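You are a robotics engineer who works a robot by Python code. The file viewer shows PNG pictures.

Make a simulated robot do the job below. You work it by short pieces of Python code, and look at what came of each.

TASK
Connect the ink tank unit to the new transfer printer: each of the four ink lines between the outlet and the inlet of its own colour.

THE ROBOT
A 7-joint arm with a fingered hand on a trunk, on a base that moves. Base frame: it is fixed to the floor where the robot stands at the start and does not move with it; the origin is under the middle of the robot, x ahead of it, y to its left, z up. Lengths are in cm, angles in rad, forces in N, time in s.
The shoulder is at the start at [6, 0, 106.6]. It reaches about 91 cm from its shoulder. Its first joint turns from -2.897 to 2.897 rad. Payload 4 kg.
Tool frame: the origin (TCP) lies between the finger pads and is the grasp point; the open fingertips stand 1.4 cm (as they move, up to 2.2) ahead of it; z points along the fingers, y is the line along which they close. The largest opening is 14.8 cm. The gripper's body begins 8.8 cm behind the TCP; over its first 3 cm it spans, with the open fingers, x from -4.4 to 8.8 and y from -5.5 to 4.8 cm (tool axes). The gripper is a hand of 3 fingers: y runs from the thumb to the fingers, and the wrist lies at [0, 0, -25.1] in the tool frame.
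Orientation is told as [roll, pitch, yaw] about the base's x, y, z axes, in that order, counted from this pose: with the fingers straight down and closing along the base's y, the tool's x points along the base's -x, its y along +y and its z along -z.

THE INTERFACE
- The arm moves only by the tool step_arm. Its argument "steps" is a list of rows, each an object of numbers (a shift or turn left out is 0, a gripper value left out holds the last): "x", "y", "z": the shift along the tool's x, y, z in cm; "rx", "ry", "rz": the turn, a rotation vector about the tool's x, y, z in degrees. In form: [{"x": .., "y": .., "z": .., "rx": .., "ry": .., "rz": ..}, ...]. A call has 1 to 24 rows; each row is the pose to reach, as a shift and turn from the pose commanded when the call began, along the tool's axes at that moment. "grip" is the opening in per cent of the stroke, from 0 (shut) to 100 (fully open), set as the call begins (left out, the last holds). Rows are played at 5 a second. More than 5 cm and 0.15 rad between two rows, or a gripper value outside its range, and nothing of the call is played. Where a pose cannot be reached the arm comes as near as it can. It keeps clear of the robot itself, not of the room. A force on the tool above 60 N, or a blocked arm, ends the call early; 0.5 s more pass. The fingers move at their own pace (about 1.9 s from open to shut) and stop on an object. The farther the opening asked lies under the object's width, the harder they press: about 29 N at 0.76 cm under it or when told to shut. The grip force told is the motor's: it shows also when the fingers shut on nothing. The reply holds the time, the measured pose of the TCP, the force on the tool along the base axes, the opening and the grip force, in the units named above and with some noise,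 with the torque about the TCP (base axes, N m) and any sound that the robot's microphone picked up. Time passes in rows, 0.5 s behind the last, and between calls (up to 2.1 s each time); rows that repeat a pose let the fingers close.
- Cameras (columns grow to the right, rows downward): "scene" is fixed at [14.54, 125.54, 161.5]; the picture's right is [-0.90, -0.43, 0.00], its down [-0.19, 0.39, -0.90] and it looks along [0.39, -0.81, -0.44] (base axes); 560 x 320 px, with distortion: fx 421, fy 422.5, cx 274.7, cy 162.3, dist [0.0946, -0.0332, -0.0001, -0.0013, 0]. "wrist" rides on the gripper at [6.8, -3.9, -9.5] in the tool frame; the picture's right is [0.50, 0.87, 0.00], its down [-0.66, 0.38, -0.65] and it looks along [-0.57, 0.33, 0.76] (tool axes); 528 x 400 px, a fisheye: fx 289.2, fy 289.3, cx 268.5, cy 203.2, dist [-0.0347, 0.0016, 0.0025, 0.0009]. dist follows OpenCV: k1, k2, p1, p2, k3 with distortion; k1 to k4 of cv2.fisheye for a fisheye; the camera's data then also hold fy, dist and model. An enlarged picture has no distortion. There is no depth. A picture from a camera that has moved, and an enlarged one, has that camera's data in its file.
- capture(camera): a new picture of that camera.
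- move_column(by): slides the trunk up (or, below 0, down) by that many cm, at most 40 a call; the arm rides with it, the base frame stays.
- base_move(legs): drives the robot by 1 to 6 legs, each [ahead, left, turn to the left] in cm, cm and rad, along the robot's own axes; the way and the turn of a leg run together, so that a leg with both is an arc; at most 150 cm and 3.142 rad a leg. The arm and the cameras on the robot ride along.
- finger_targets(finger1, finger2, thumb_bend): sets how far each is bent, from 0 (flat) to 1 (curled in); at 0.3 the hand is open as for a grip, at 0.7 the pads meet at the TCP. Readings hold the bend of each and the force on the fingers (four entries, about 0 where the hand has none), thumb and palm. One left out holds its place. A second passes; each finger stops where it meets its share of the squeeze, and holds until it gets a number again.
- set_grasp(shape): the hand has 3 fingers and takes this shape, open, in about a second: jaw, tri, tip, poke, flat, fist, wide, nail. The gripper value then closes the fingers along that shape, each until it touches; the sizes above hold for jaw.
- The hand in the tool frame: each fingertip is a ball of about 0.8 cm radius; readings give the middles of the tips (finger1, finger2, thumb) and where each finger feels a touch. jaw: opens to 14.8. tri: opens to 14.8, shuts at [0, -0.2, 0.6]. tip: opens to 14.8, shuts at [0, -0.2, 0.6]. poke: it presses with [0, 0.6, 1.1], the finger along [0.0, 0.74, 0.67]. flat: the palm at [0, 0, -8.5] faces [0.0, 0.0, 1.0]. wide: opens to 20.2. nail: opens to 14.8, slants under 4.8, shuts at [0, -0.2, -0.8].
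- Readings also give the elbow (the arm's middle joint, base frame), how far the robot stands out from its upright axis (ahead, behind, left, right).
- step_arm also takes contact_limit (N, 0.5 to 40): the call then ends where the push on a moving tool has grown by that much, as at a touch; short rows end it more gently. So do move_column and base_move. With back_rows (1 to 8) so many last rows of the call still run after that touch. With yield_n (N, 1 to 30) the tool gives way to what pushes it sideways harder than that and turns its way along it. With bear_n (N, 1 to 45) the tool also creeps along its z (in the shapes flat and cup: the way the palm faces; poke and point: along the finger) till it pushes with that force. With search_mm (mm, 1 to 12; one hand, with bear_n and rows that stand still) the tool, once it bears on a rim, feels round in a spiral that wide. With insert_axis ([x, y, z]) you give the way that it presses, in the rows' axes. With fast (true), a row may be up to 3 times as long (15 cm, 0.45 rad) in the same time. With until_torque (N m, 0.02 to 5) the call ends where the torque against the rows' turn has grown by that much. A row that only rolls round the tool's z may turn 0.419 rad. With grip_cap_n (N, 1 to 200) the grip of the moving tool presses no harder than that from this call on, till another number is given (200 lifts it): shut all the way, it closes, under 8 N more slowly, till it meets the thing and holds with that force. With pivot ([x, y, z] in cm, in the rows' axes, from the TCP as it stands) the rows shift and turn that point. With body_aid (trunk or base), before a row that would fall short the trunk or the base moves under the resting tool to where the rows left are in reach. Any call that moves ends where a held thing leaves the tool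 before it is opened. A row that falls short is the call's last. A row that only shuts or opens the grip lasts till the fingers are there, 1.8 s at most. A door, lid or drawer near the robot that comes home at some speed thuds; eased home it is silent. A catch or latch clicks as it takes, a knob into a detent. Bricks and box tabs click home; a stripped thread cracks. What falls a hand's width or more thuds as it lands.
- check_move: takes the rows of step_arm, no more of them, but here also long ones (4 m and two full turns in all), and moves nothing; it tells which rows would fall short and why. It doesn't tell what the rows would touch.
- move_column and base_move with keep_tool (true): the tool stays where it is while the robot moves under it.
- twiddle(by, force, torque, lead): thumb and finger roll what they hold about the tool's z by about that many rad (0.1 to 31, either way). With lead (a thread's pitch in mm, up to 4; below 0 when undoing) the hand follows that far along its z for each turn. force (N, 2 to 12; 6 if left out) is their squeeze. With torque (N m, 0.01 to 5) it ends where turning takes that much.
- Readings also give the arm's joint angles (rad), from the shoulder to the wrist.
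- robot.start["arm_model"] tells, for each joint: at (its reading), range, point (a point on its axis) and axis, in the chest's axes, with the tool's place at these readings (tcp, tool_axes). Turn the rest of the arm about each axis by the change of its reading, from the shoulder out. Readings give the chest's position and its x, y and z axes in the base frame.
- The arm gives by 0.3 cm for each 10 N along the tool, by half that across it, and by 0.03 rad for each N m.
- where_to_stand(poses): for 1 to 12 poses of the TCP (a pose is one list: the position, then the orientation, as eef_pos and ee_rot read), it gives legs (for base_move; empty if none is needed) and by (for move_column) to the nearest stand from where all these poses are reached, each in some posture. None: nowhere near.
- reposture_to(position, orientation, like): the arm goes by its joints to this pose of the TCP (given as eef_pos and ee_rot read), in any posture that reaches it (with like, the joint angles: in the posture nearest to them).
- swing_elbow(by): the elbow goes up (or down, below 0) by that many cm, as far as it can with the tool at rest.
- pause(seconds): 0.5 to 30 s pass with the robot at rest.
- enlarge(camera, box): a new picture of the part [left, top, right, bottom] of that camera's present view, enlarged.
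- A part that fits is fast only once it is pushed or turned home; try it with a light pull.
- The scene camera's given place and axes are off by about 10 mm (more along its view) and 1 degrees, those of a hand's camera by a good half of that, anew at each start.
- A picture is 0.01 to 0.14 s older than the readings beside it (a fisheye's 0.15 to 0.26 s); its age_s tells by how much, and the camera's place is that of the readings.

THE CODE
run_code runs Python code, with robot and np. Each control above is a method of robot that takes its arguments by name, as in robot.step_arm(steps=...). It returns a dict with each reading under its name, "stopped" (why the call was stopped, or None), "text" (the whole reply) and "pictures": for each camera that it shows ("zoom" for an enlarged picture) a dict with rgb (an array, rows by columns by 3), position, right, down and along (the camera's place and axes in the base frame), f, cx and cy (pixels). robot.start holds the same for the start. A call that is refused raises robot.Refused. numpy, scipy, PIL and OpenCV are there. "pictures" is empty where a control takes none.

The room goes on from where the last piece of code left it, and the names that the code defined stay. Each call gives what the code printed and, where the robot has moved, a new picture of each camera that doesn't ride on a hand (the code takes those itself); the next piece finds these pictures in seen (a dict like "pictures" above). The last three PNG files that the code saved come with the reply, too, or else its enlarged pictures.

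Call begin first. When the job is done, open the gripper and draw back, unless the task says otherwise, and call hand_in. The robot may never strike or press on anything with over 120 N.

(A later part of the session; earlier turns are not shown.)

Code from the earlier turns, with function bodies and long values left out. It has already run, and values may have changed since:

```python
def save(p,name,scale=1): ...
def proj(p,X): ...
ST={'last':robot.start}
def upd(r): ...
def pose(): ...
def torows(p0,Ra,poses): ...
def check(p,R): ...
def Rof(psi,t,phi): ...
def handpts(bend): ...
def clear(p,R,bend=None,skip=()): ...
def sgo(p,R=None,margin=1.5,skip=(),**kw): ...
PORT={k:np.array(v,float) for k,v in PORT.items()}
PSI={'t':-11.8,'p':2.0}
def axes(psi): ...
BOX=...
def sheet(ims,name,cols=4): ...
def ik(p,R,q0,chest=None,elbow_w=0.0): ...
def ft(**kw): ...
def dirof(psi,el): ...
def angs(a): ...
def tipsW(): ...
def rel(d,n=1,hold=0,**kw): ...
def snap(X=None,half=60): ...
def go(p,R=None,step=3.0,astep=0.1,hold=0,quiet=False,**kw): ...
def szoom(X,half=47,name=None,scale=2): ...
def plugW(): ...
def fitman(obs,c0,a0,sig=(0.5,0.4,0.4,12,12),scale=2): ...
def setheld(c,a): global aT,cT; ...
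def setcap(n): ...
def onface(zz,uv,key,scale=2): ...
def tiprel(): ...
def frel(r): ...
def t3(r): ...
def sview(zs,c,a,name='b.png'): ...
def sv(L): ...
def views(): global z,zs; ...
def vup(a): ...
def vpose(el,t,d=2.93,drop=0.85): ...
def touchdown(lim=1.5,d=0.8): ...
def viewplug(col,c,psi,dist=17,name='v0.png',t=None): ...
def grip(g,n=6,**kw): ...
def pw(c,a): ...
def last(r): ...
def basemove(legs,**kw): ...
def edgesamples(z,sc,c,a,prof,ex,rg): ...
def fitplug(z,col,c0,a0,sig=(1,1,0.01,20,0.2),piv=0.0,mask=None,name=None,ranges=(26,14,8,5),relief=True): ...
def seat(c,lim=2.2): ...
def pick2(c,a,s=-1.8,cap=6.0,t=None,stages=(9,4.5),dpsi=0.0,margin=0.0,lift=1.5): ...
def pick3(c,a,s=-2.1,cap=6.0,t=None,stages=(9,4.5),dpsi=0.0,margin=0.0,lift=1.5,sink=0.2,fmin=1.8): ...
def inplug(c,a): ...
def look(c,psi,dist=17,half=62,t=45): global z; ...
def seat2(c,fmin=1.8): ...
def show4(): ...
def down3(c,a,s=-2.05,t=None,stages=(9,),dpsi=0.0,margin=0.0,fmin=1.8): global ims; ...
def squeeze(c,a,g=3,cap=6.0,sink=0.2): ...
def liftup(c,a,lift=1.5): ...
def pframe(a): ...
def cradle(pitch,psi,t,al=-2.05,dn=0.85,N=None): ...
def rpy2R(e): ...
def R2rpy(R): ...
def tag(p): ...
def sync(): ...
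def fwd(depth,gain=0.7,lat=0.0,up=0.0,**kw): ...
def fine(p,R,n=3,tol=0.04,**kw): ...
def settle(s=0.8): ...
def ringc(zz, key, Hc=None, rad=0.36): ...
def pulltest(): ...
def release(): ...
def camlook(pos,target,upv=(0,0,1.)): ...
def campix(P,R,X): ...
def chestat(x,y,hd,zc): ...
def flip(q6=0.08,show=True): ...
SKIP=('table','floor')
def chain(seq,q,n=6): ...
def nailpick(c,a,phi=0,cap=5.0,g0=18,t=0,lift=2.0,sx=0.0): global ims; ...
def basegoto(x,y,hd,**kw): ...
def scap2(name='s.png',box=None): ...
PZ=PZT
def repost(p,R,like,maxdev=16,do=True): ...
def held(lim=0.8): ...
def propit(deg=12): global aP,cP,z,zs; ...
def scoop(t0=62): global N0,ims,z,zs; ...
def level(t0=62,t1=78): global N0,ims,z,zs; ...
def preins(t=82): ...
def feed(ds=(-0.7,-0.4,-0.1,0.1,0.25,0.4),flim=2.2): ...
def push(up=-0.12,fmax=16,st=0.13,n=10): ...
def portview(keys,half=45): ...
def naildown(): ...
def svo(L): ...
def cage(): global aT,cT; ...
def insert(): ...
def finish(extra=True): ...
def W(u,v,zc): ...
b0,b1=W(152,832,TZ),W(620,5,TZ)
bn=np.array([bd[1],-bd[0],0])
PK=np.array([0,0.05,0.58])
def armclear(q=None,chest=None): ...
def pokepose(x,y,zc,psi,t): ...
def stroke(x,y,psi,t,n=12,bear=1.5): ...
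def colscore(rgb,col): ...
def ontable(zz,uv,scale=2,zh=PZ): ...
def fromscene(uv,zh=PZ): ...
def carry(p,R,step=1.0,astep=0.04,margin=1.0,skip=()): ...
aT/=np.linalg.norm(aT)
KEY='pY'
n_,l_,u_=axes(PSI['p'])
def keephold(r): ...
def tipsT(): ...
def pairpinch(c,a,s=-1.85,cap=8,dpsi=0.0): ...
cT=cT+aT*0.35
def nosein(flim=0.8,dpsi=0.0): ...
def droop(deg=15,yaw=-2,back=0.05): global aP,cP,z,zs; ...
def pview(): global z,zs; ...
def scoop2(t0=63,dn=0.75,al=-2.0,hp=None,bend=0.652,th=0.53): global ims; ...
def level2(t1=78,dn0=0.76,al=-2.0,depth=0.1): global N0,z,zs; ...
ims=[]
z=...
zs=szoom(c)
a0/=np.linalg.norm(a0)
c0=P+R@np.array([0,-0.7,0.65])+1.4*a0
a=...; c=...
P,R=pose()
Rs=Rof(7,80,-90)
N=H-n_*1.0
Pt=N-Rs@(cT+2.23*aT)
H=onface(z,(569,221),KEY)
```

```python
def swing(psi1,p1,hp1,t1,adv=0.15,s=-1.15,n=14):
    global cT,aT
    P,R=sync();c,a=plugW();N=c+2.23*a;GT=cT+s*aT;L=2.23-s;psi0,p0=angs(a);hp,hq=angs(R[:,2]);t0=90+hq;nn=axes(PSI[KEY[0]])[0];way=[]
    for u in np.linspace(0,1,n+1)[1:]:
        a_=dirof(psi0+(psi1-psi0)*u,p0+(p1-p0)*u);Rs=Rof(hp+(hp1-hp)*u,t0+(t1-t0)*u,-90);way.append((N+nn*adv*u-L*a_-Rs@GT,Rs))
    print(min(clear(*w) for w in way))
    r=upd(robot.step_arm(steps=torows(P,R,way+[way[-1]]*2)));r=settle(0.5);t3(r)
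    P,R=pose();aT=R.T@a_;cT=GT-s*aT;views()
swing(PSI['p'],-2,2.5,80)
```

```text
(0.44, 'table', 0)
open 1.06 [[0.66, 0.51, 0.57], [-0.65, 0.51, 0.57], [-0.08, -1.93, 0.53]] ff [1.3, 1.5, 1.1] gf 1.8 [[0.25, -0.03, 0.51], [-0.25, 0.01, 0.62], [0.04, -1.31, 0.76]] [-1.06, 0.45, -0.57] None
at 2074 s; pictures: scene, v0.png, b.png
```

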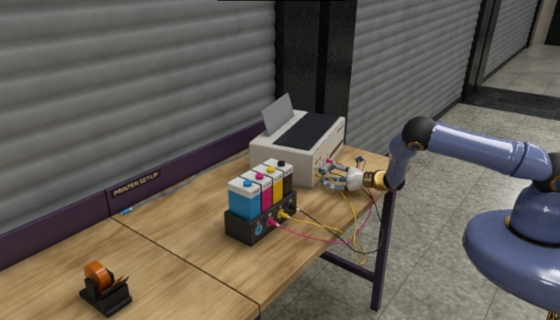

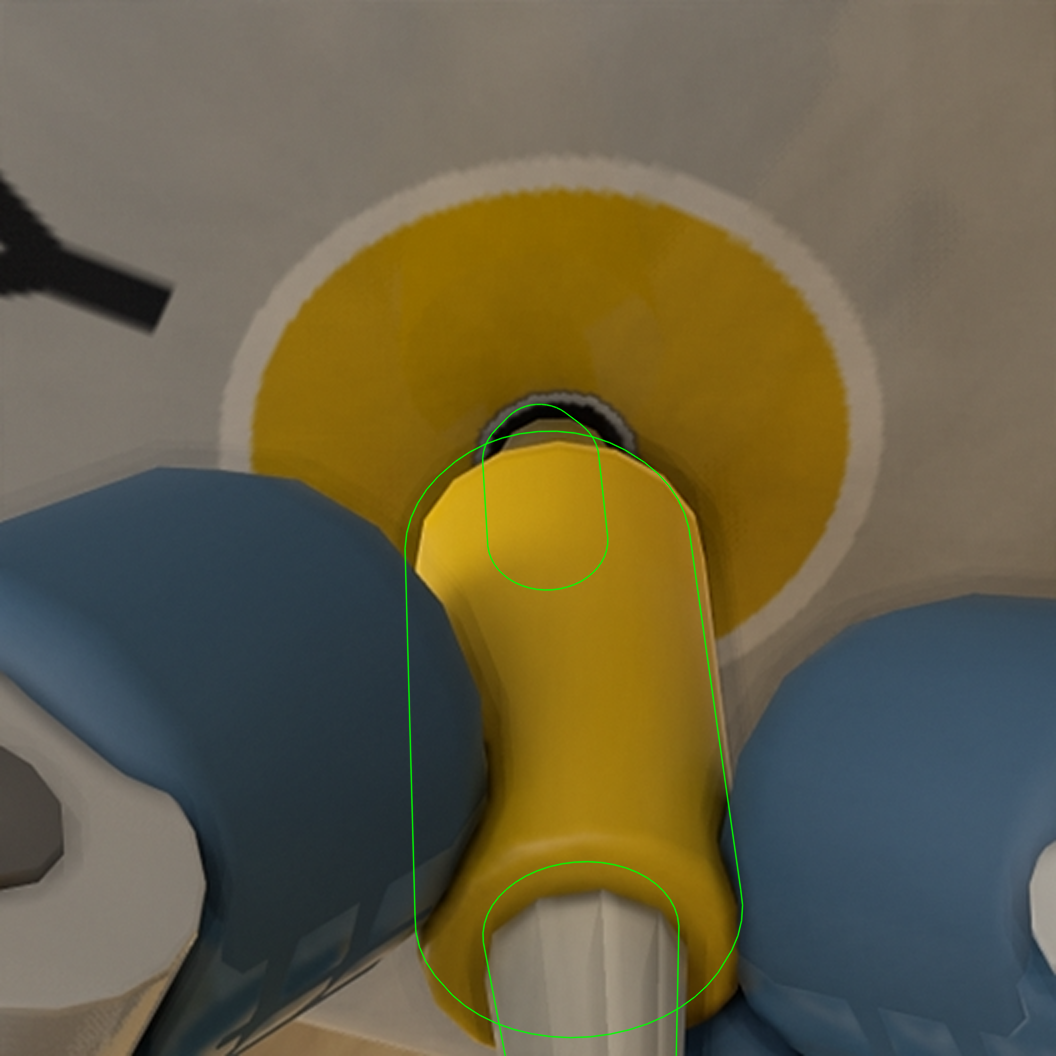

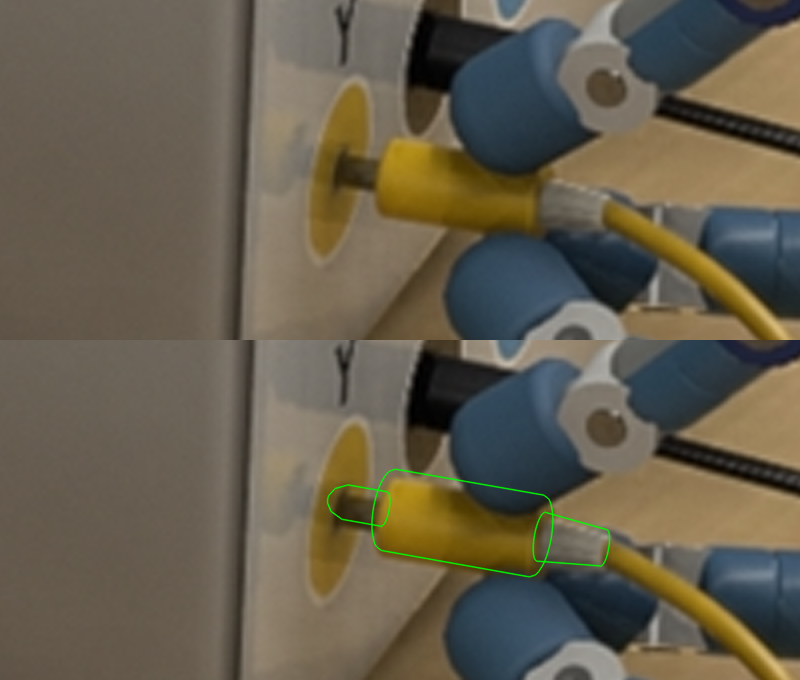

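```python
r=grip(0,6,grip_cap_n=16);r=settle(0.5);t3(r);views();inplug(*plugW())
```

```text
open 1.0 [[0.47, 0.43, 0.53], [-0.43, 0.3, 0.5], [0.0, -1.8, 0.58]] ff [14.9, 15.7, 15.5] gf 16.0 [[0.18, 0.13, 0.54], [-0.01, 0.08, 0.54], [0.07, -1.32, 0.62]] [-0.12, 0.48, 0.75] None
tips in plug frame: along [-1.27 -1.3  -0.93] lat [-0.48  0.42  0.01] up [-1.12 -0.99  1.08]
at 2076 s; pictures: scene, v0.png, b.png
```

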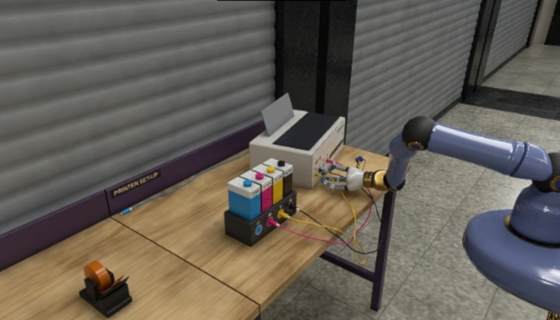

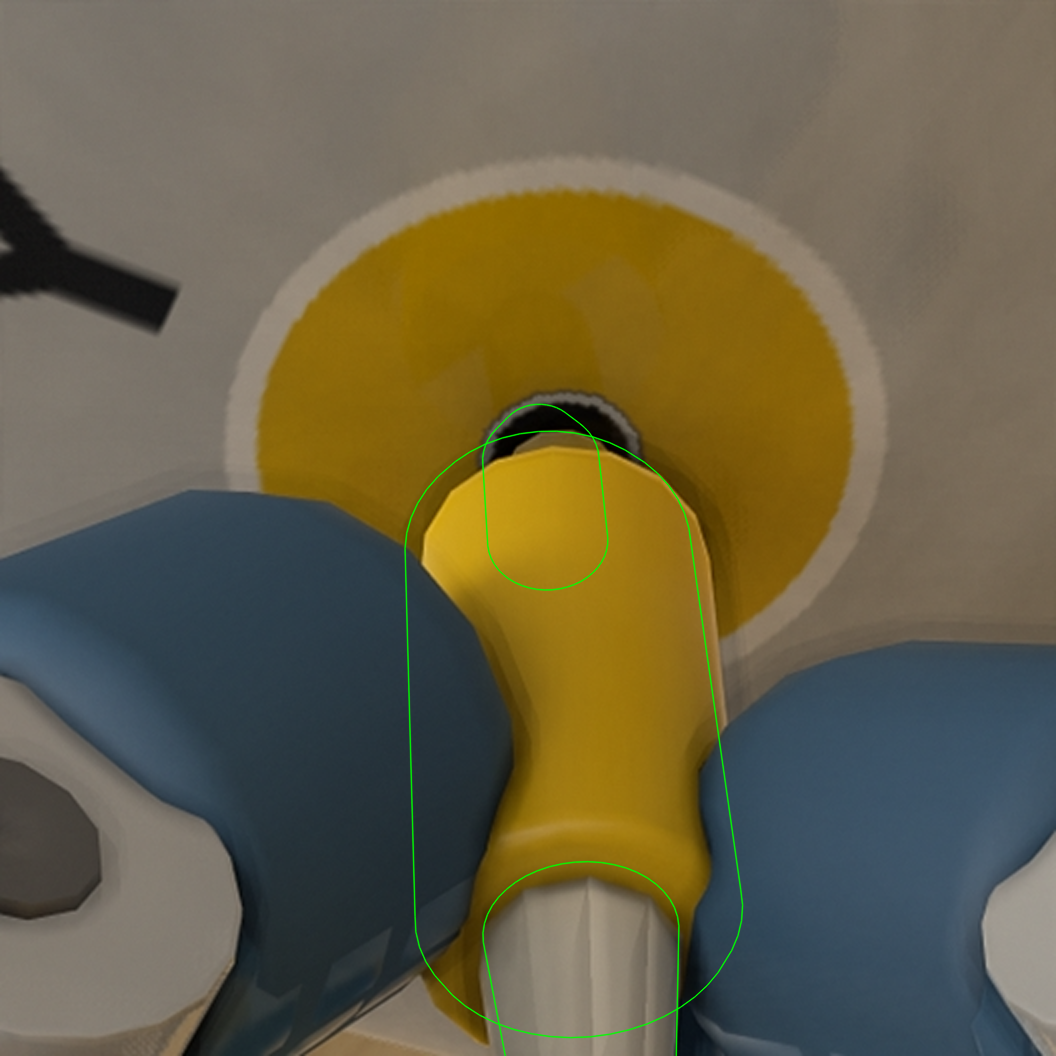

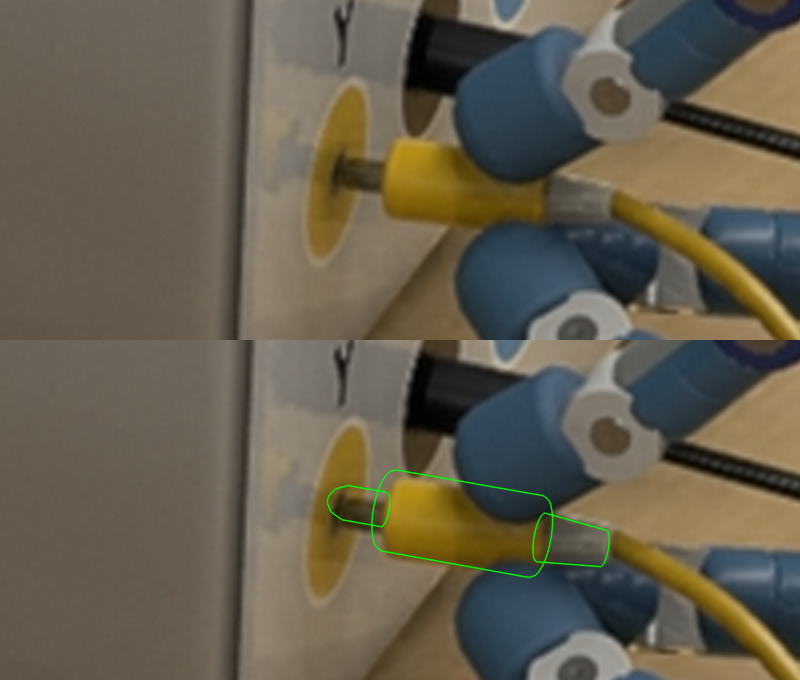

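```python
off=(proj(zs,[H])[0]+.5)*2-.5-sv([(339,172)])[0];print(off)
c,a=fitman([(z,'B',[(423,560),(427,530),(450,492),(497,460),(555,446),(610,453),(660,478),(697,515),(712,590),(726,725),(430,980),(450,1015),(487,1042)],1.0),
 (z,'R',[(480,960),(492,1040),(694,940),(692,1010)],1.5),
 (zs,'B',svo([(398,140),(430,143),(465,148),(384,190),(392,214),(440,220),(490,226)]),0.7),
 (zs,'R',svo([(570,179),(608,191),(600,219)]),1.0)],*plugW(),sig=(0.4,0.4,0.4,10,10))
setheld(c,a);print(tiprel(),clear(*pose()))
pitch=angs(a)[1];upf=np.radians(pitch)*3.3*0.7;lat=np.radians(angs(a)[0]-PSI['p'])*3.3*0.7;print(upf,lat)
def push(up=-0.12,fmax=16,st=0.13,n=10,lat=0.0):
    for i in range(n):
        r=fwd(tiprel()[0]+st,gain=0.4,up=up,lat=lat)
        if 'snap' in r['text'] or 'click' in r['text']: return True
        if frel(r)[0]<-fmax: return False
fwd(0.2,gain=0.5)
ok=push(up=upf,lat=lat,fmax=17,n=10,st=0.15);settle(0.5);views();print(ok)
```

```text
[ 0.45 -3.97]
fit [61.12 -7.99 86.86] [ 1.83 -3.7 ] dx [-0.24  0.1   0.01 -0.08 -1.77] rms 1.55 sd [0.02 0.02 0.01 0.46 0.43]
in hand [ 0.12 -0.84  1.4 ] [ 0.02 -0.11  0.99]
[-0.06 -0.1  -0.  ] (0.98, 'table', 0)
-0.14909792085119924 0.004377539765238304
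tip [ 0.16 -0.05 -0.03] F [-2.07  0.14  0.84] ff [15.4, 16.0, 15.9] [[0.47, 0.43, 0.53], [0.0, -1.8, 0.58]] None []
tip [ 0.27 -0.02 -0.05] F [-3.55  0.29  0.8 ] ff [15.9, 16.3, 16.2] [[0.47, 0.43, 0.53], [0.0, -1.8, 0.58]] None []
tip [ 0.31 -0.06 -0.15] F [-5.18  0.73  1.59] ff [16.1, 16.5, 17.1] [[0.47, 0.43, 0.53], [0.0, -1.8, 0.58]] None []
tip [ 0.3  -0.05 -0.16] F [-6.73  0.36  1.15] ff [16.5, 16.9, 17.0] [[0.47, 0.43, 0.53], [0.0, -1.8, 0.58]] None []
tip [ 0.61  0.08 -0.13] F [-9.1   0.19  1.29] ff [17.3, 17.6, 17.3] [[0.47, 0.43, 0.53], [0.0, -1.8, 0.58]] None []
tip [ 0.5   0.04 -0.22] F [-9.44  0.46  0.71] ff [17.4, 17.9, 17.3] [[0.47, 0.43, 0.53], [0.0, -1.8, 0.58]] None []
tip [ 0.62 -0.04 -0.09] F [-12.36   0.47   0.87] ff [18.0, 18.6, 17.9] [[0.47, 0.43, 0.53], [0.0, -1.8, 0.58]] None []
tip [ 0.99  0.   -0.11] F [-9.89  0.47  0.72] ff [18.1, 18.6, 17.6] [[0.47, 0.43, 0.53], [0.0, -1.8, 0.58]] None []
tip [ 0.97  0.05 -0.14] F [-10.65   1.17   0.35] ff [18.3, 18.8, 17.6] [[0.47, 0.43, 0.53], [0.0, -1.8, 0.58]] None ['heard: snap']
True
at 2086 s; pictures: scene, v0.png, b.png
```

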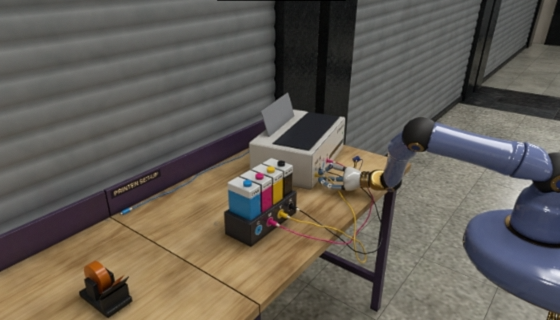

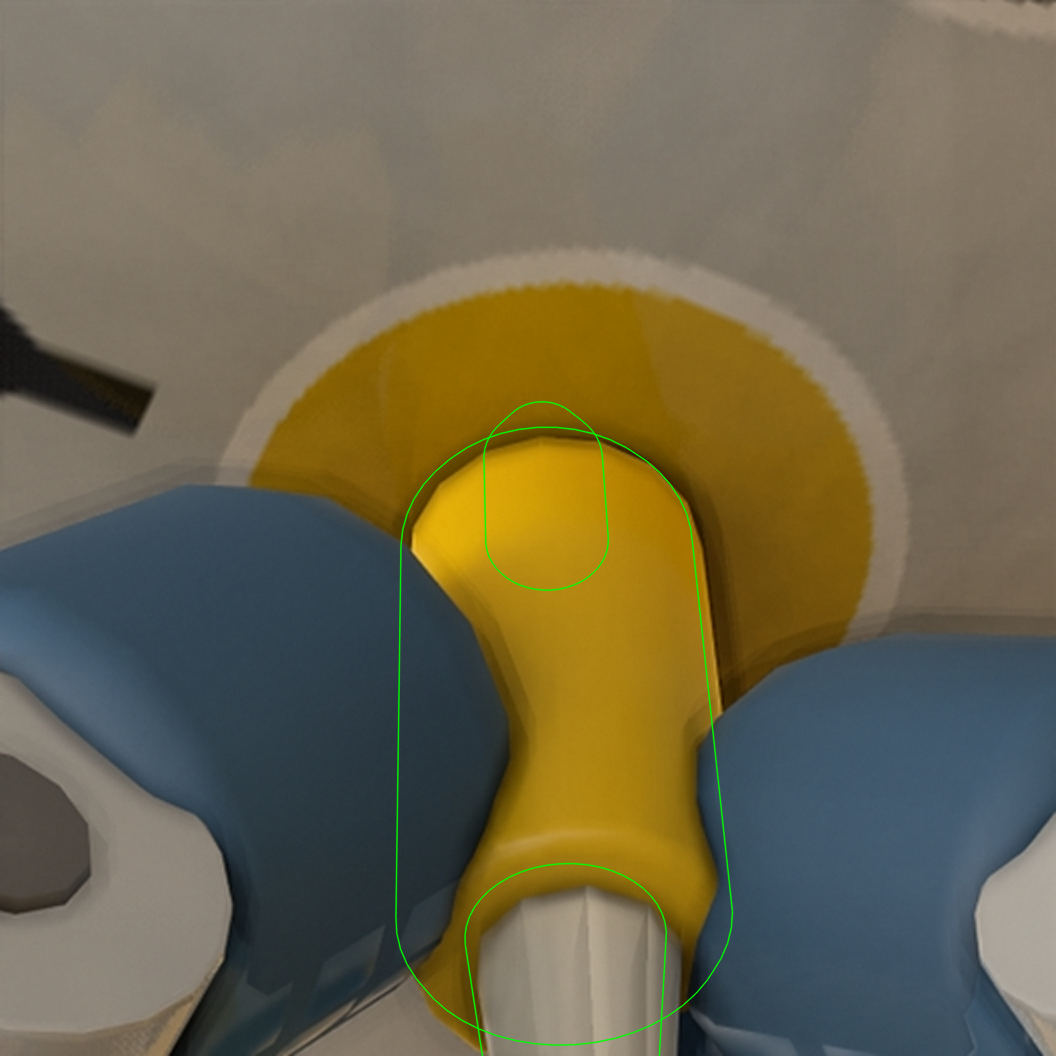

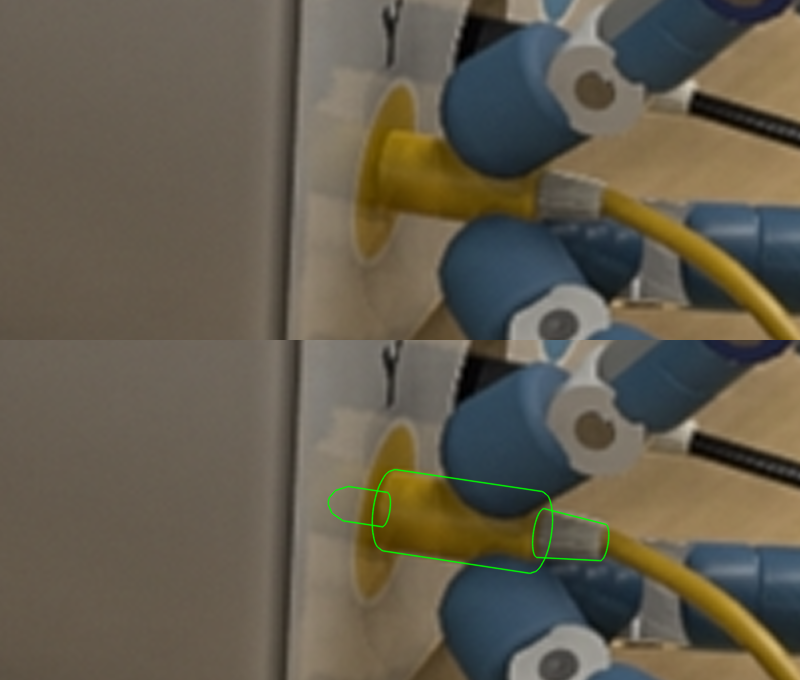

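```python
fwd(tiprel()[0]+0.1,gain=0.0)
pulltest()
grip(17,8,grip_cap_n=200);r=rel(-n_*1.2,n=3,contact_limit=4.0);r=rel(-n_*0.3+[0,0,3.2],n=6,contact_limit=4.0);print(r['stopped']);r=rel(-n_*3+[0,0,3],n=4,hold=1)
settle(0.5);szoom(H-n_*2+[0,-5,0],47,'b.png');portview(['pY','pK','pM']);zq=szoom(np.array([48,5,76]),110,'v0.png')
```

```text
tip [ 1.    0.04 -0.11] F [-12.62   1.18  -0.9 ] ff [19.2, 19.8, 17.1] [[0.47, 0.43, 0.53], [-0.04, -1.62, 0.51]] None []
  pull [ 0.97  0.06 -0.14] [-8.56  0.13  0.43]
  pull [ 0.95  0.09 -0.15] [-5.63 -0.77  0.63]
  pull [ 0.94  0.07 -0.16] [-4.03  0.98  0.21]
  pull [ 0.97  0.21 -0.15] [-0.39 -0.2   0.65]
  pull [ 0.95  0.2  -0.16] [1.55 0.29 1.11]
None
at 2100 s; pictures: scene, b.png, a.png, v0.png
```

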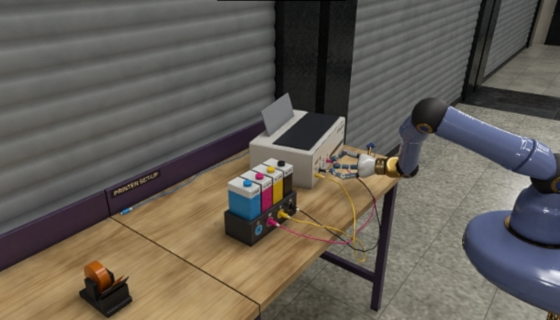

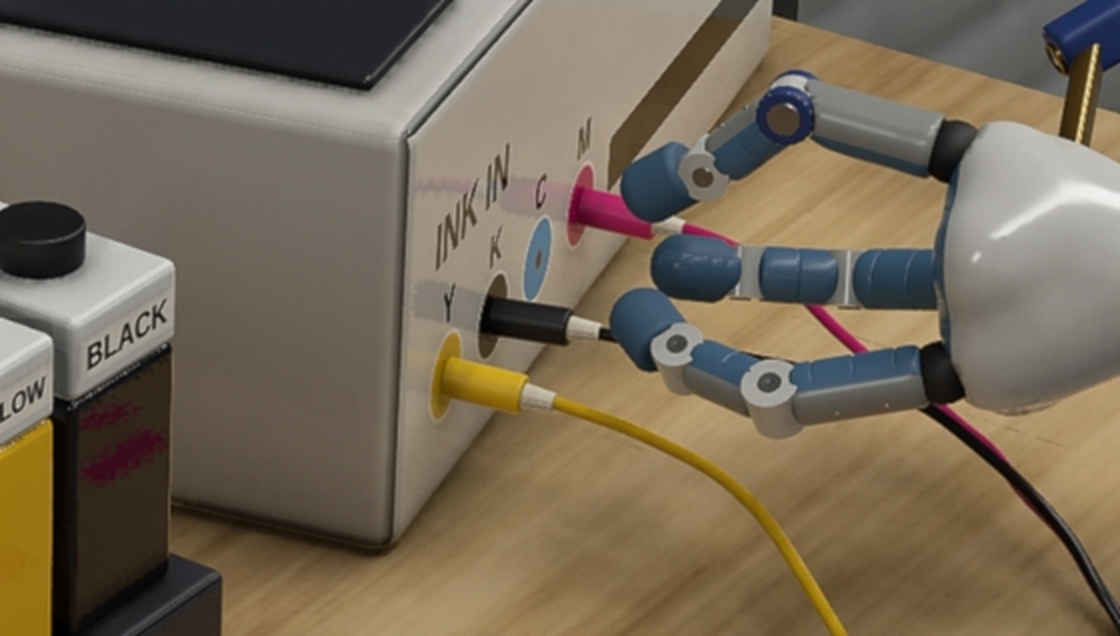

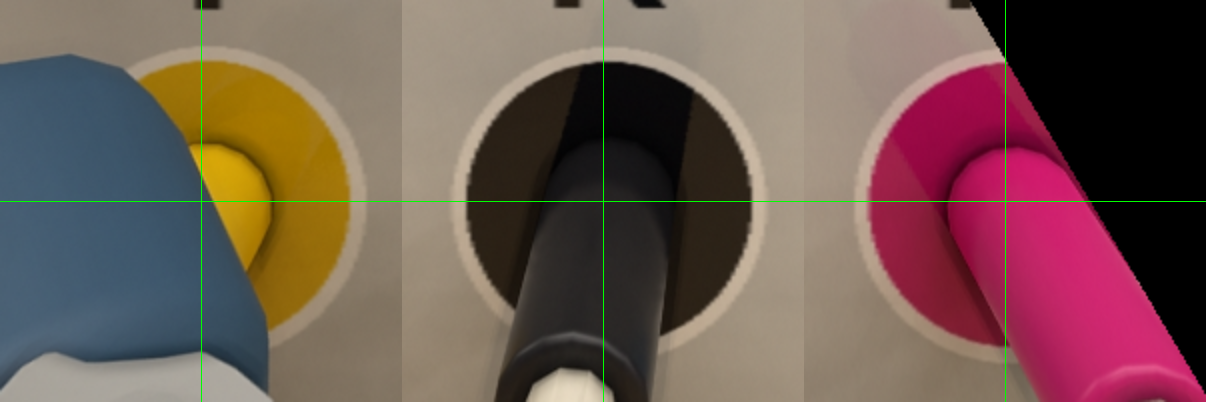

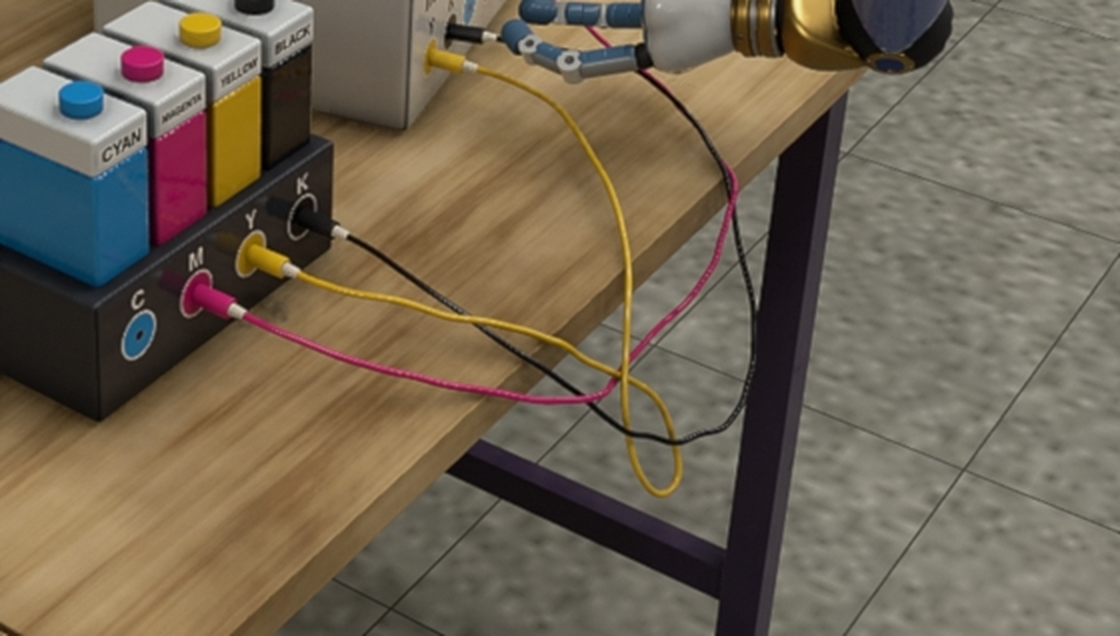

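```python
r=sgo([50,-4,104],Rof(0,60,-90),quiet=True,skip=('table',))
r=sgo([48,6,116],Rof(0,48,-90),quiet=True);print(r['joint angles'])
r=basegoto(-8,52,0)
r=basegoto(27,52,-0.3);print(r['joint angles'],armclear(),PK,b0,bn)
zs=szoom(np.array([110,32,PZ]),60,'b.png')
```

```text
[-1.328, 0.178, -1.45, 1.993, -2.496, -0.34, -0.56]
base [-8.29, 52.24, -0.002] [-7.79, 52.21, 110.08] None [52.16, 52.09, 115.86]
base [27.03, 52.19, -0.295] [27.2, 52.02, 109.99] None [84.51, 34.15, 115.97]
[-1.325, 0.178, -1.447, 1.993, -2.492, -0.342, -0.565] (25.7, 'bottles') [0.   0.05 0.58] [116.94  41.93  82.05] [ 0.98 -0.2   0.  ]
at 2110 s; pictures: scene, b.png
```

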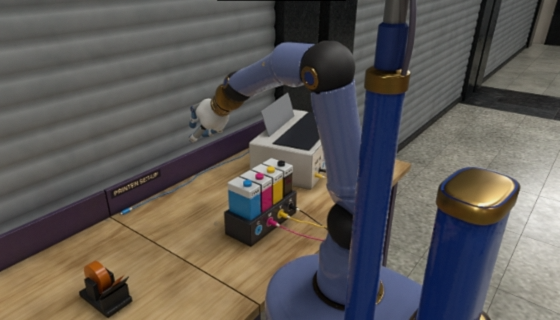

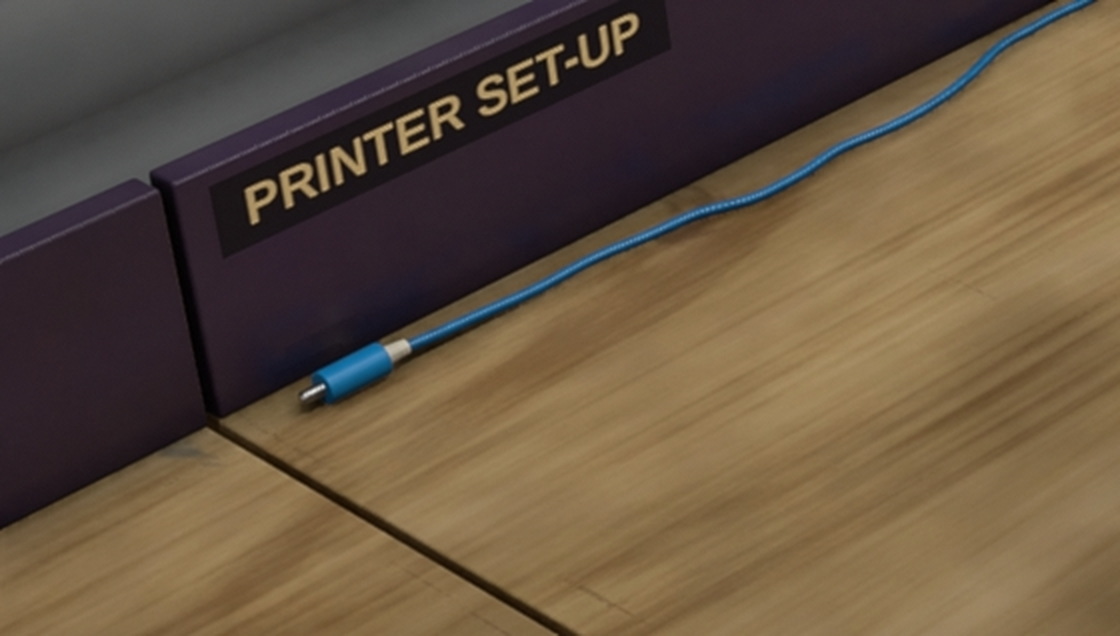

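```python
r=upd(robot.set_grasp(shape='poke'));print(r['bend'],r['fingertips'] if 'fingertips' in r else r.keys())
P1,R1=pokepose(114.6,34.8,82.85,-13,46);print(P1,check(P1,R1));print(clear(P1,R1,skip=SKIP))
for w in [(102.5,28,-24,36),(95.5,30,-28,25),(89.5,33,-30,16)]:
    P2,R2=pokepose(w[0],w[1],82.85,w[2],w[3]);print(w,clear(P2,R2,skip=SKIP))
repost(P1+[-14,4,20],R1,[-0.2,0.7,-0.2,1.4,-0.1,0.2,-2.6],do=False)
```

```text
[0.78, 0.78, 0.93] [[1.52, 0.89, -2.8], [-1.67, 0.96, -3.19], [-0.01, 0.16, 0.56]]
[114.23  34.89  83.29] every row is in reach
fingertips at the last pose, as now bent (base frame): [[111.3, 34.0, 84.7], [111.8, 37.0, 84.8], [114.5, 34.8, 82.7]]
(0.4, 'board', 20)
(102.5, 28, -24, 36) (7.37, 'bottles', 3)
(95.5, 30, -28, 25) (5.39, 'bottles', 3)
(89.5, 33, -30, 16) (4.35, 'bottles', 3)
q [-1.32  0.18 -1.45  1.99 -2.49 -0.34 -0.56] -> [-0.18  0.58 -0.04  1.59 -0.24  0.17 -2.84] 0.0 dev 8.1 clear (13.54, 'bottles', 8)
at 2112 s; pictures: scene
```

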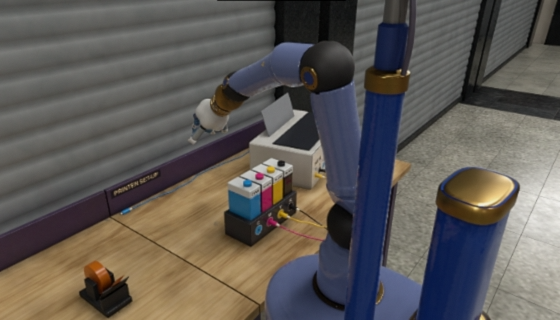

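```python
r=sgo(P1+[-12,3,16],R1,quiet=True);print(r['joint angles'],armclear())
r=sgo(P1+[-3,0.6,6],R1,quiet=True,margin=1.0);r=settle(0.5);print(r['joint angles'],armclear(),r['chest position'])
P0,R0=pose();seq=[(P1,R1)]+[pokepose(w[0],w[1],82.85,w[2],w[3]) for w in [(102.5,28,-24,36),(95.5,30,-28,25),(89.5,33,-30,16)]]
print(robot.check_move(steps=torows(P0,R0,seq))['text'])
z=snap(np.array([114,35,82.3]),90);save(z,'v1.png',2)
```

```text
[-0.541, 0.792, -0.62, 1.517, -1.864, -0.3, -0.941] (13.9, 'bottles')
[-0.41, 1.232, -0.661, 0.99, -1.89, -0.382, -0.71] (11.6, 'bottles') [27.24, 52.02, 109.99]
every row is in reach
fingertips at the last pose, as now bent (base frame): [[87.1, 32.7, 86.0], [88.8, 35.5, 86.1], [89.6, 33.1, 82.6]]
at 2116 s; pictures: scene, v1.png
```

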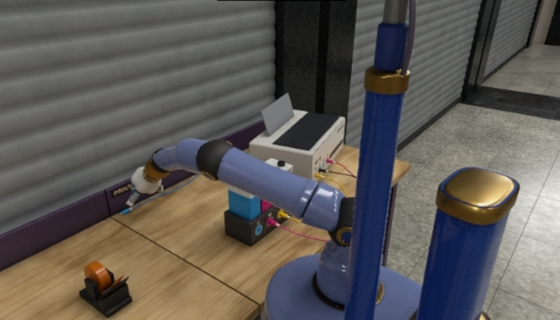

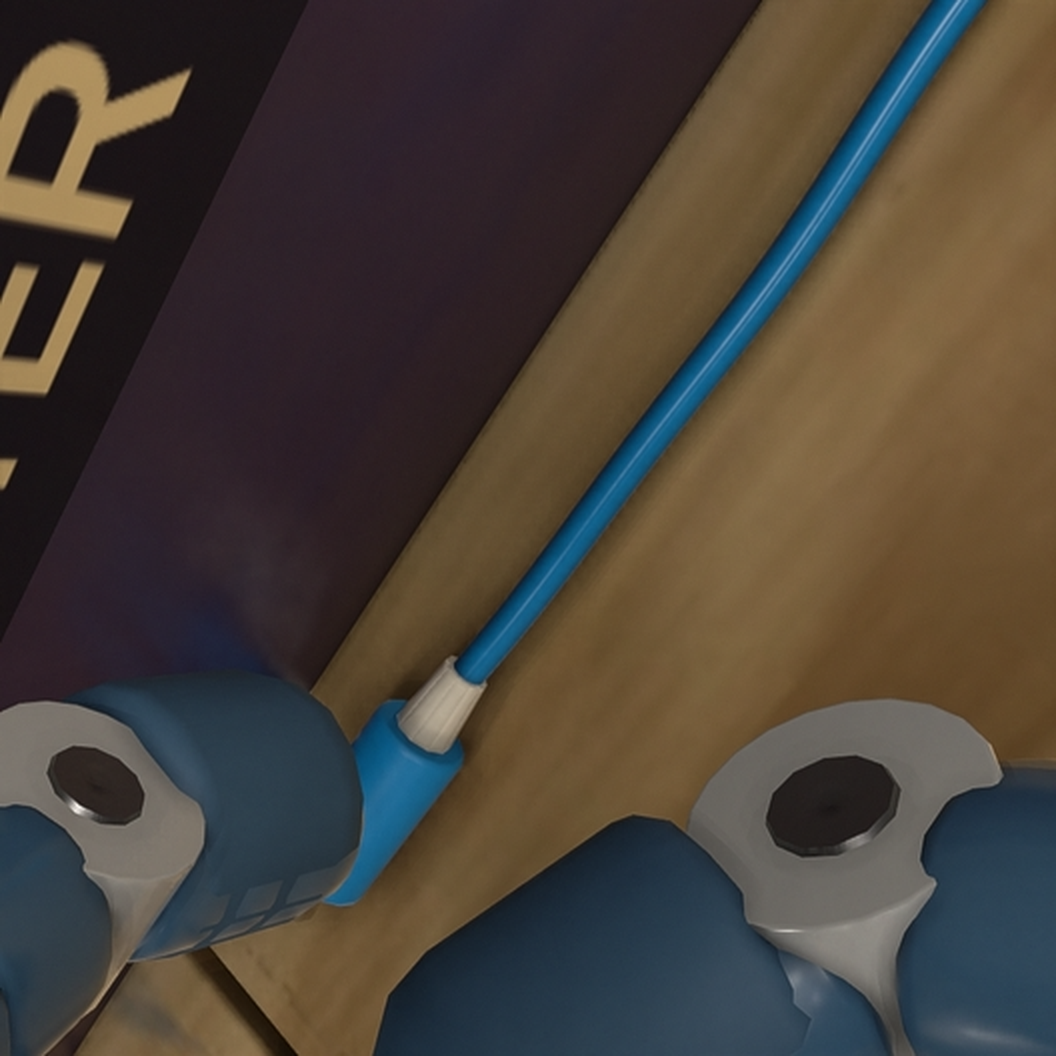

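```python
B=[ontable(z,u,2,82.05) for u in [(762,0),(540,355),(315,690)]];C=[ontable(z,u,2,82.27) for u in [(470,670),(560,552),(620,470),(790,255),(950,10)]]
for p in B+C: print(p,(p-b0)@bn)
```

```text
[114.04  28.35  82.05] -0.10092989325328909
[114.76  32.42  82.05] -0.21831147859586844
[115.91  37.72  82.05] -0.16738804649037614
[113.75  36.1   82.27] -1.9517965656171932
[113.33  34.23  82.27] -1.9905000393190946
[113.09  33.06  82.27] -1.9896810542353034
[112.42  30.35  82.27] -2.1013151956870475
[112.09  27.92  82.27] -1.932236226974498
at 2116 s; pictures: none, as the robot has not moved
```

```python
print(bn,BOX['board'],(np.array([114.6,34.8,82.05])-b0)@bn)
T=C[1]+bn*0.72;print(T,(T-b0)@bn)
for t in (46,50,54):
    P1,R1=pokepose(T[0],T[1],82.85,-13,t);Hh=handpts(ST['last']['bend']);X=P1+Hh[:,:3]@R1.T
    d=-0.17-(X-b0)@bn-Hh[:,3];print(t,d[17:].round(2),X[17:,2].round(1),'table',(X[:,2]-Hh[:,3]-82.05).round(1)[5:17])
```

```text
[ 0.98 -0.2   0.  ] (array([131.53,  38.91,  87.83]), array([[ 0.98, -0.2 ,  0.  ],
       [ 0.2 ,  0.98,  0.  ],
       [ 0.  ,  0.  ,  1.  ]]), array([ 15.  , 100.  ,   5.67])) -0.8582373826680026
[114.03  34.08  82.27] -1.2705000393190922
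46 [3.3  1.91 1.37 0.54 2.23 3.68] [83.7 85.1 86.6 88.1 89.9 91.7] table [0.8 0.7 1.  1.1 2.9 4.5 0.8 0.7 1.  1.1 2.9 4.5]
50 [3.35 2.06 1.63 0.9  2.72 4.29] [83.5 84.9 86.5 88.1 89.8 91.4] table [0.8 0.6 0.8 0.8 2.5 3.9 0.8 0.6 0.8 0.8 2.5 3.9]
54 [3.39 2.2  1.88 1.27 3.2  4.88] [83.3 84.8 86.4 88.  89.6 91.1] table [0.8 0.5 0.6 0.5 2.  3.4 0.8 0.5 0.6 0.5 2.  3.4]
at 2116 s; pictures: none, as the robot has not moved
```

```python
P1,R1=pokepose(T[0],T[1],82.85,-13,49)
r=go(P1+[-0.6,0.1,3.0],R1,step=0.6,hold=2,quiet=True,contact_limit=2.0);sync()
fine(P1+[0,0,1.3],R1,tol=0.1,contact_limit=2.0);print(tipsW()[2],(tipsW()[2]-b0)@bn,ST['last']['ft_force'])
ims=[snap(T,70)['rgb']]
r=rel([0,0,-1.6],n=10,contact_limit=1.5);r=settle(0.5);print(r['mean force'],tipsW()[2],(tipsW()[2]-b0)@bn,r['finger forces'],r.get('touch'),armclear())
ims.append(snap(T,70)['rgb']);sheet(ims,'a.png',2);szoom(T,47,'b.png')
```

```text
[114.12  34.08  84.07] -1.1856533754614935 [-0.1, -0.2, 0.4]
[0.18, 0.4, 1.53] [114.13  33.9   82.7 ] -1.1373364477252157 [0.0, 0.1, 0.1, 0.1, 1.6, 0.0] [None, None, [-0.03, 0.41, 1.15]] (8.3, 'bottles')
at 2125 s; pictures: scene, a.png, b.png
```

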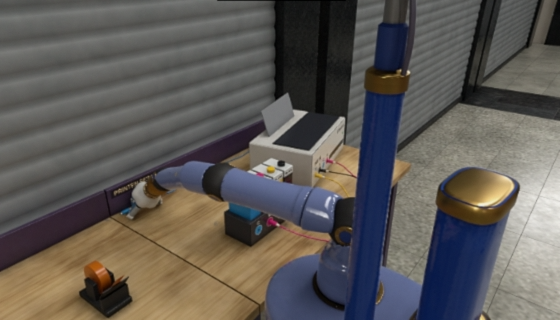

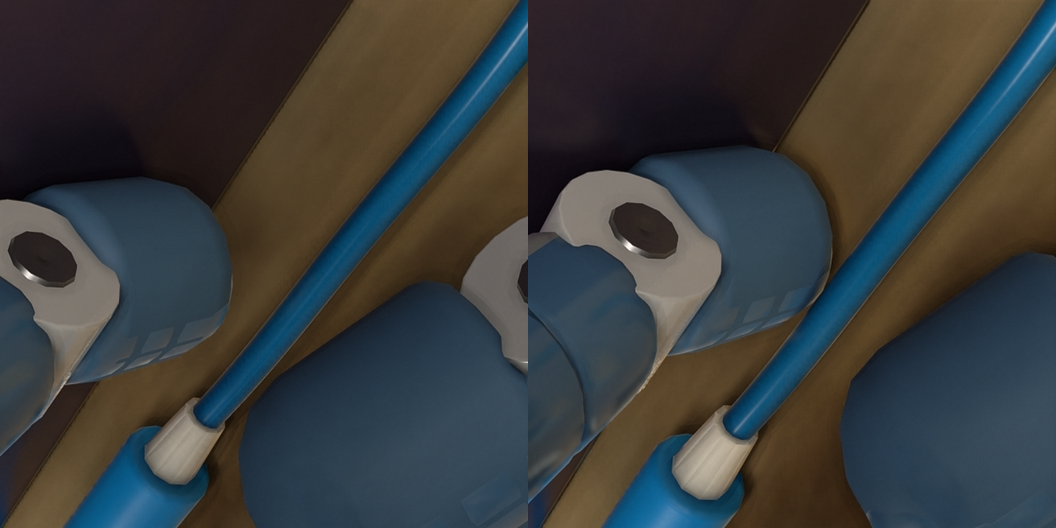

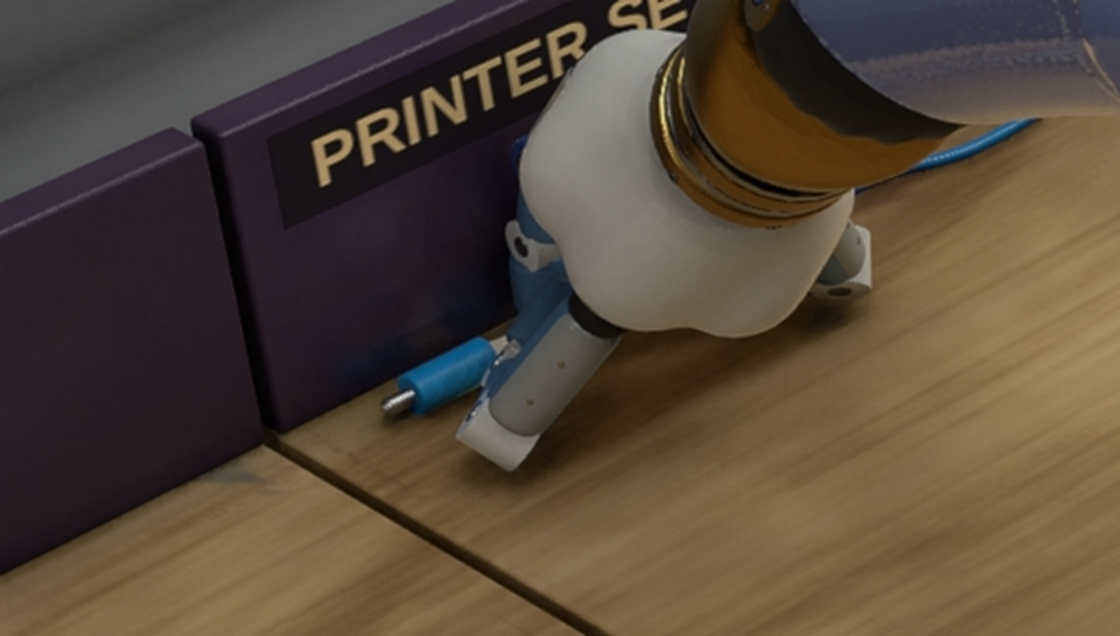

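```python
ims=[]
r=stroke(108,31,-19,43);ims.append(snap(tipsW()[2],90)['rgb'])
r=stroke(102,27.5,-24,36);ims.append(snap(tipsW()[2],90)['rgb'])
sheet(ims,'a.png',2);zs=szoom(tipsW()[2],60,'b.png')
```

```text
None [-0.2, 0.5, 1.1] [107.75  30.76  82.89] 1.4 [-0.353, 1.281, -0.614, 1.058, -1.82, -0.321, -0.766] (7.1, 'bottles')
None [-0.5, -0.2, 2.9] [102.12  27.48  82.87] 1.9 [-0.374, 1.206, -0.689, 1.223, -1.876, -0.415, -0.681] (5.1, 'bottles')
at 2131 s; pictures: scene, a.png, b.png
```

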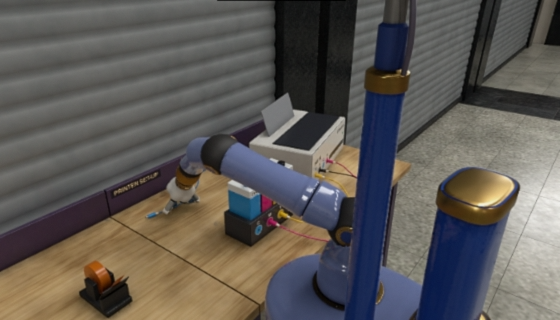

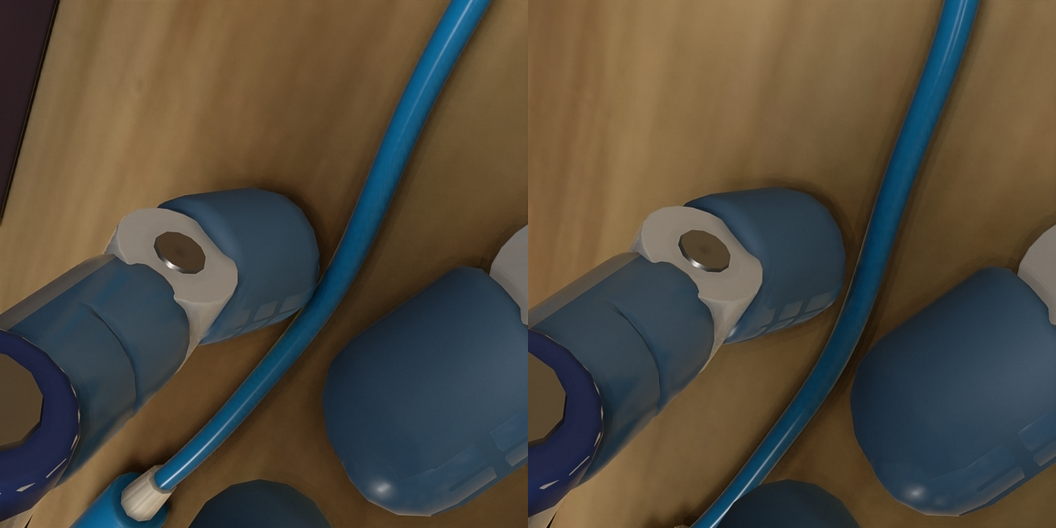

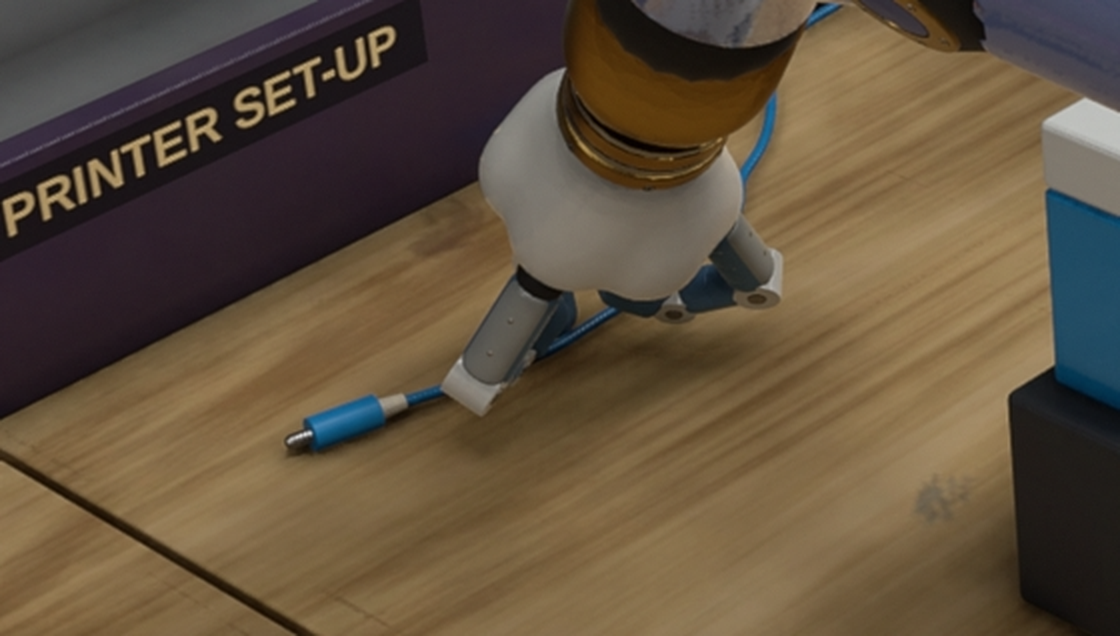

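```python
q=np.array(ST['last']['joint angles'])
for w in [(96,28.5,-28,25),(90.5,31.5,-30,16)]:
    P2,R2=pokepose(w[0],w[1],82.85,w[2],w[3]);q,e,_=ik(P2,R2,q);print(w,clear(P2,R2,skip=SKIP),armclear(q),q)
ims=[]
r=stroke(96,28.5,-28,25);ims.append(snap(tipsW()[2],90)['rgb'])
assert armclear()[0]>3
sheet(ims,'a.png',1);zs=szoom(tipsW()[2],60,'b.png')
```

```text
(96, 28.5, -28, 25) (5.64, 'bottles', 3) (5.2, 'bottles') [-0.45  1.16 -0.81  1.35 -2.01 -0.61 -0.5 ]
(90.5, 31.5, -30, 16) (4.66, 'bottles', 3) (4.7, 'bottles') [-0.53  1.1  -0.85  1.48 -2.09 -0.74 -0.43]
None [0.2, 0.5, 1.4] [95.92 28.52 82.99] 0.0 [-0.452, 1.157, -0.806, 1.344, -2.009, -0.613, -0.499] (5.2, 'bottles')
at 2134 s; pictures: scene, a.png, b.png
```

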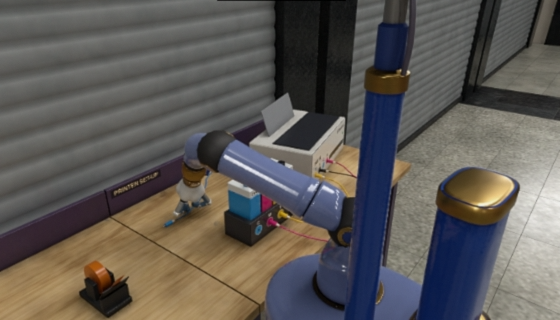

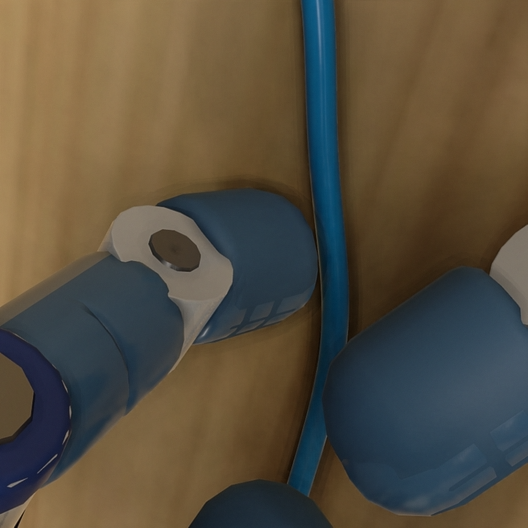

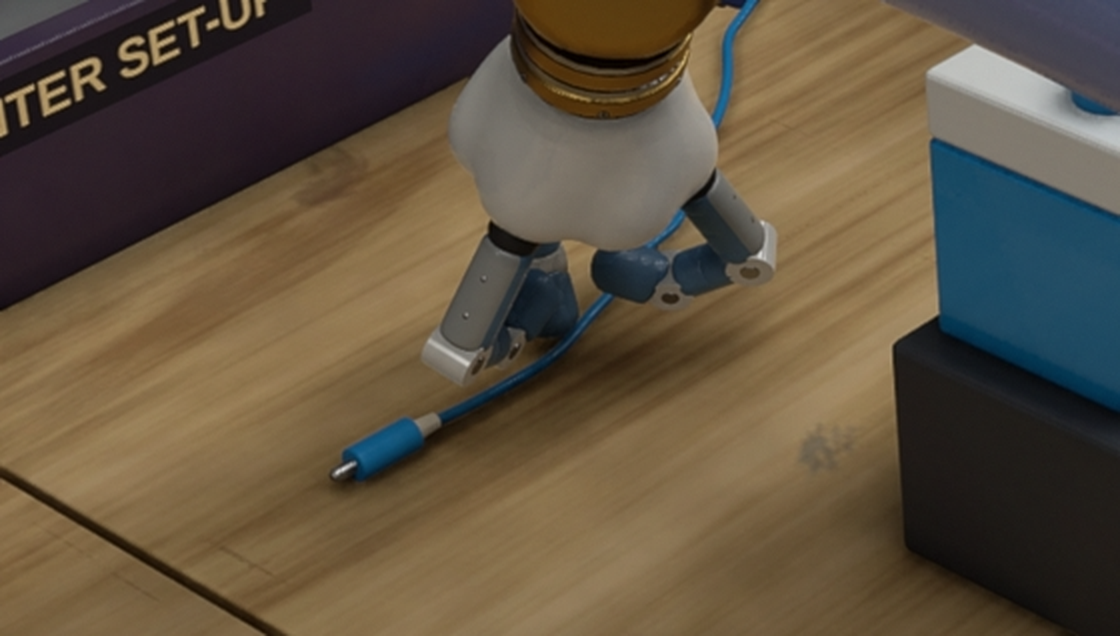

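```python
r=stroke(90.5,31,-30,16)
r=rel([1.0,0.5,8],n=5);print(armclear())
r=sgo([88,42,104],Rof(-10,10,-90),quiet=True);print(r['joint angles'],armclear())
zs=szoom(np.array([90,36,PZ]),60,'b.png')
```

```text
None [0.0, -0.5, 0.5] [90.72 31.   83.03] 0.0 [-0.508, 1.098, -0.843, 1.463, -2.084, -0.747, -0.442] (4.6, 'bottles')
(11.1, 'bottles')
[-0.768, 0.749, -1.03, 1.419, -2.426, -1.171, -0.433] (24.0, 'bottles')
at 2140 s; pictures: scene, b.png
```

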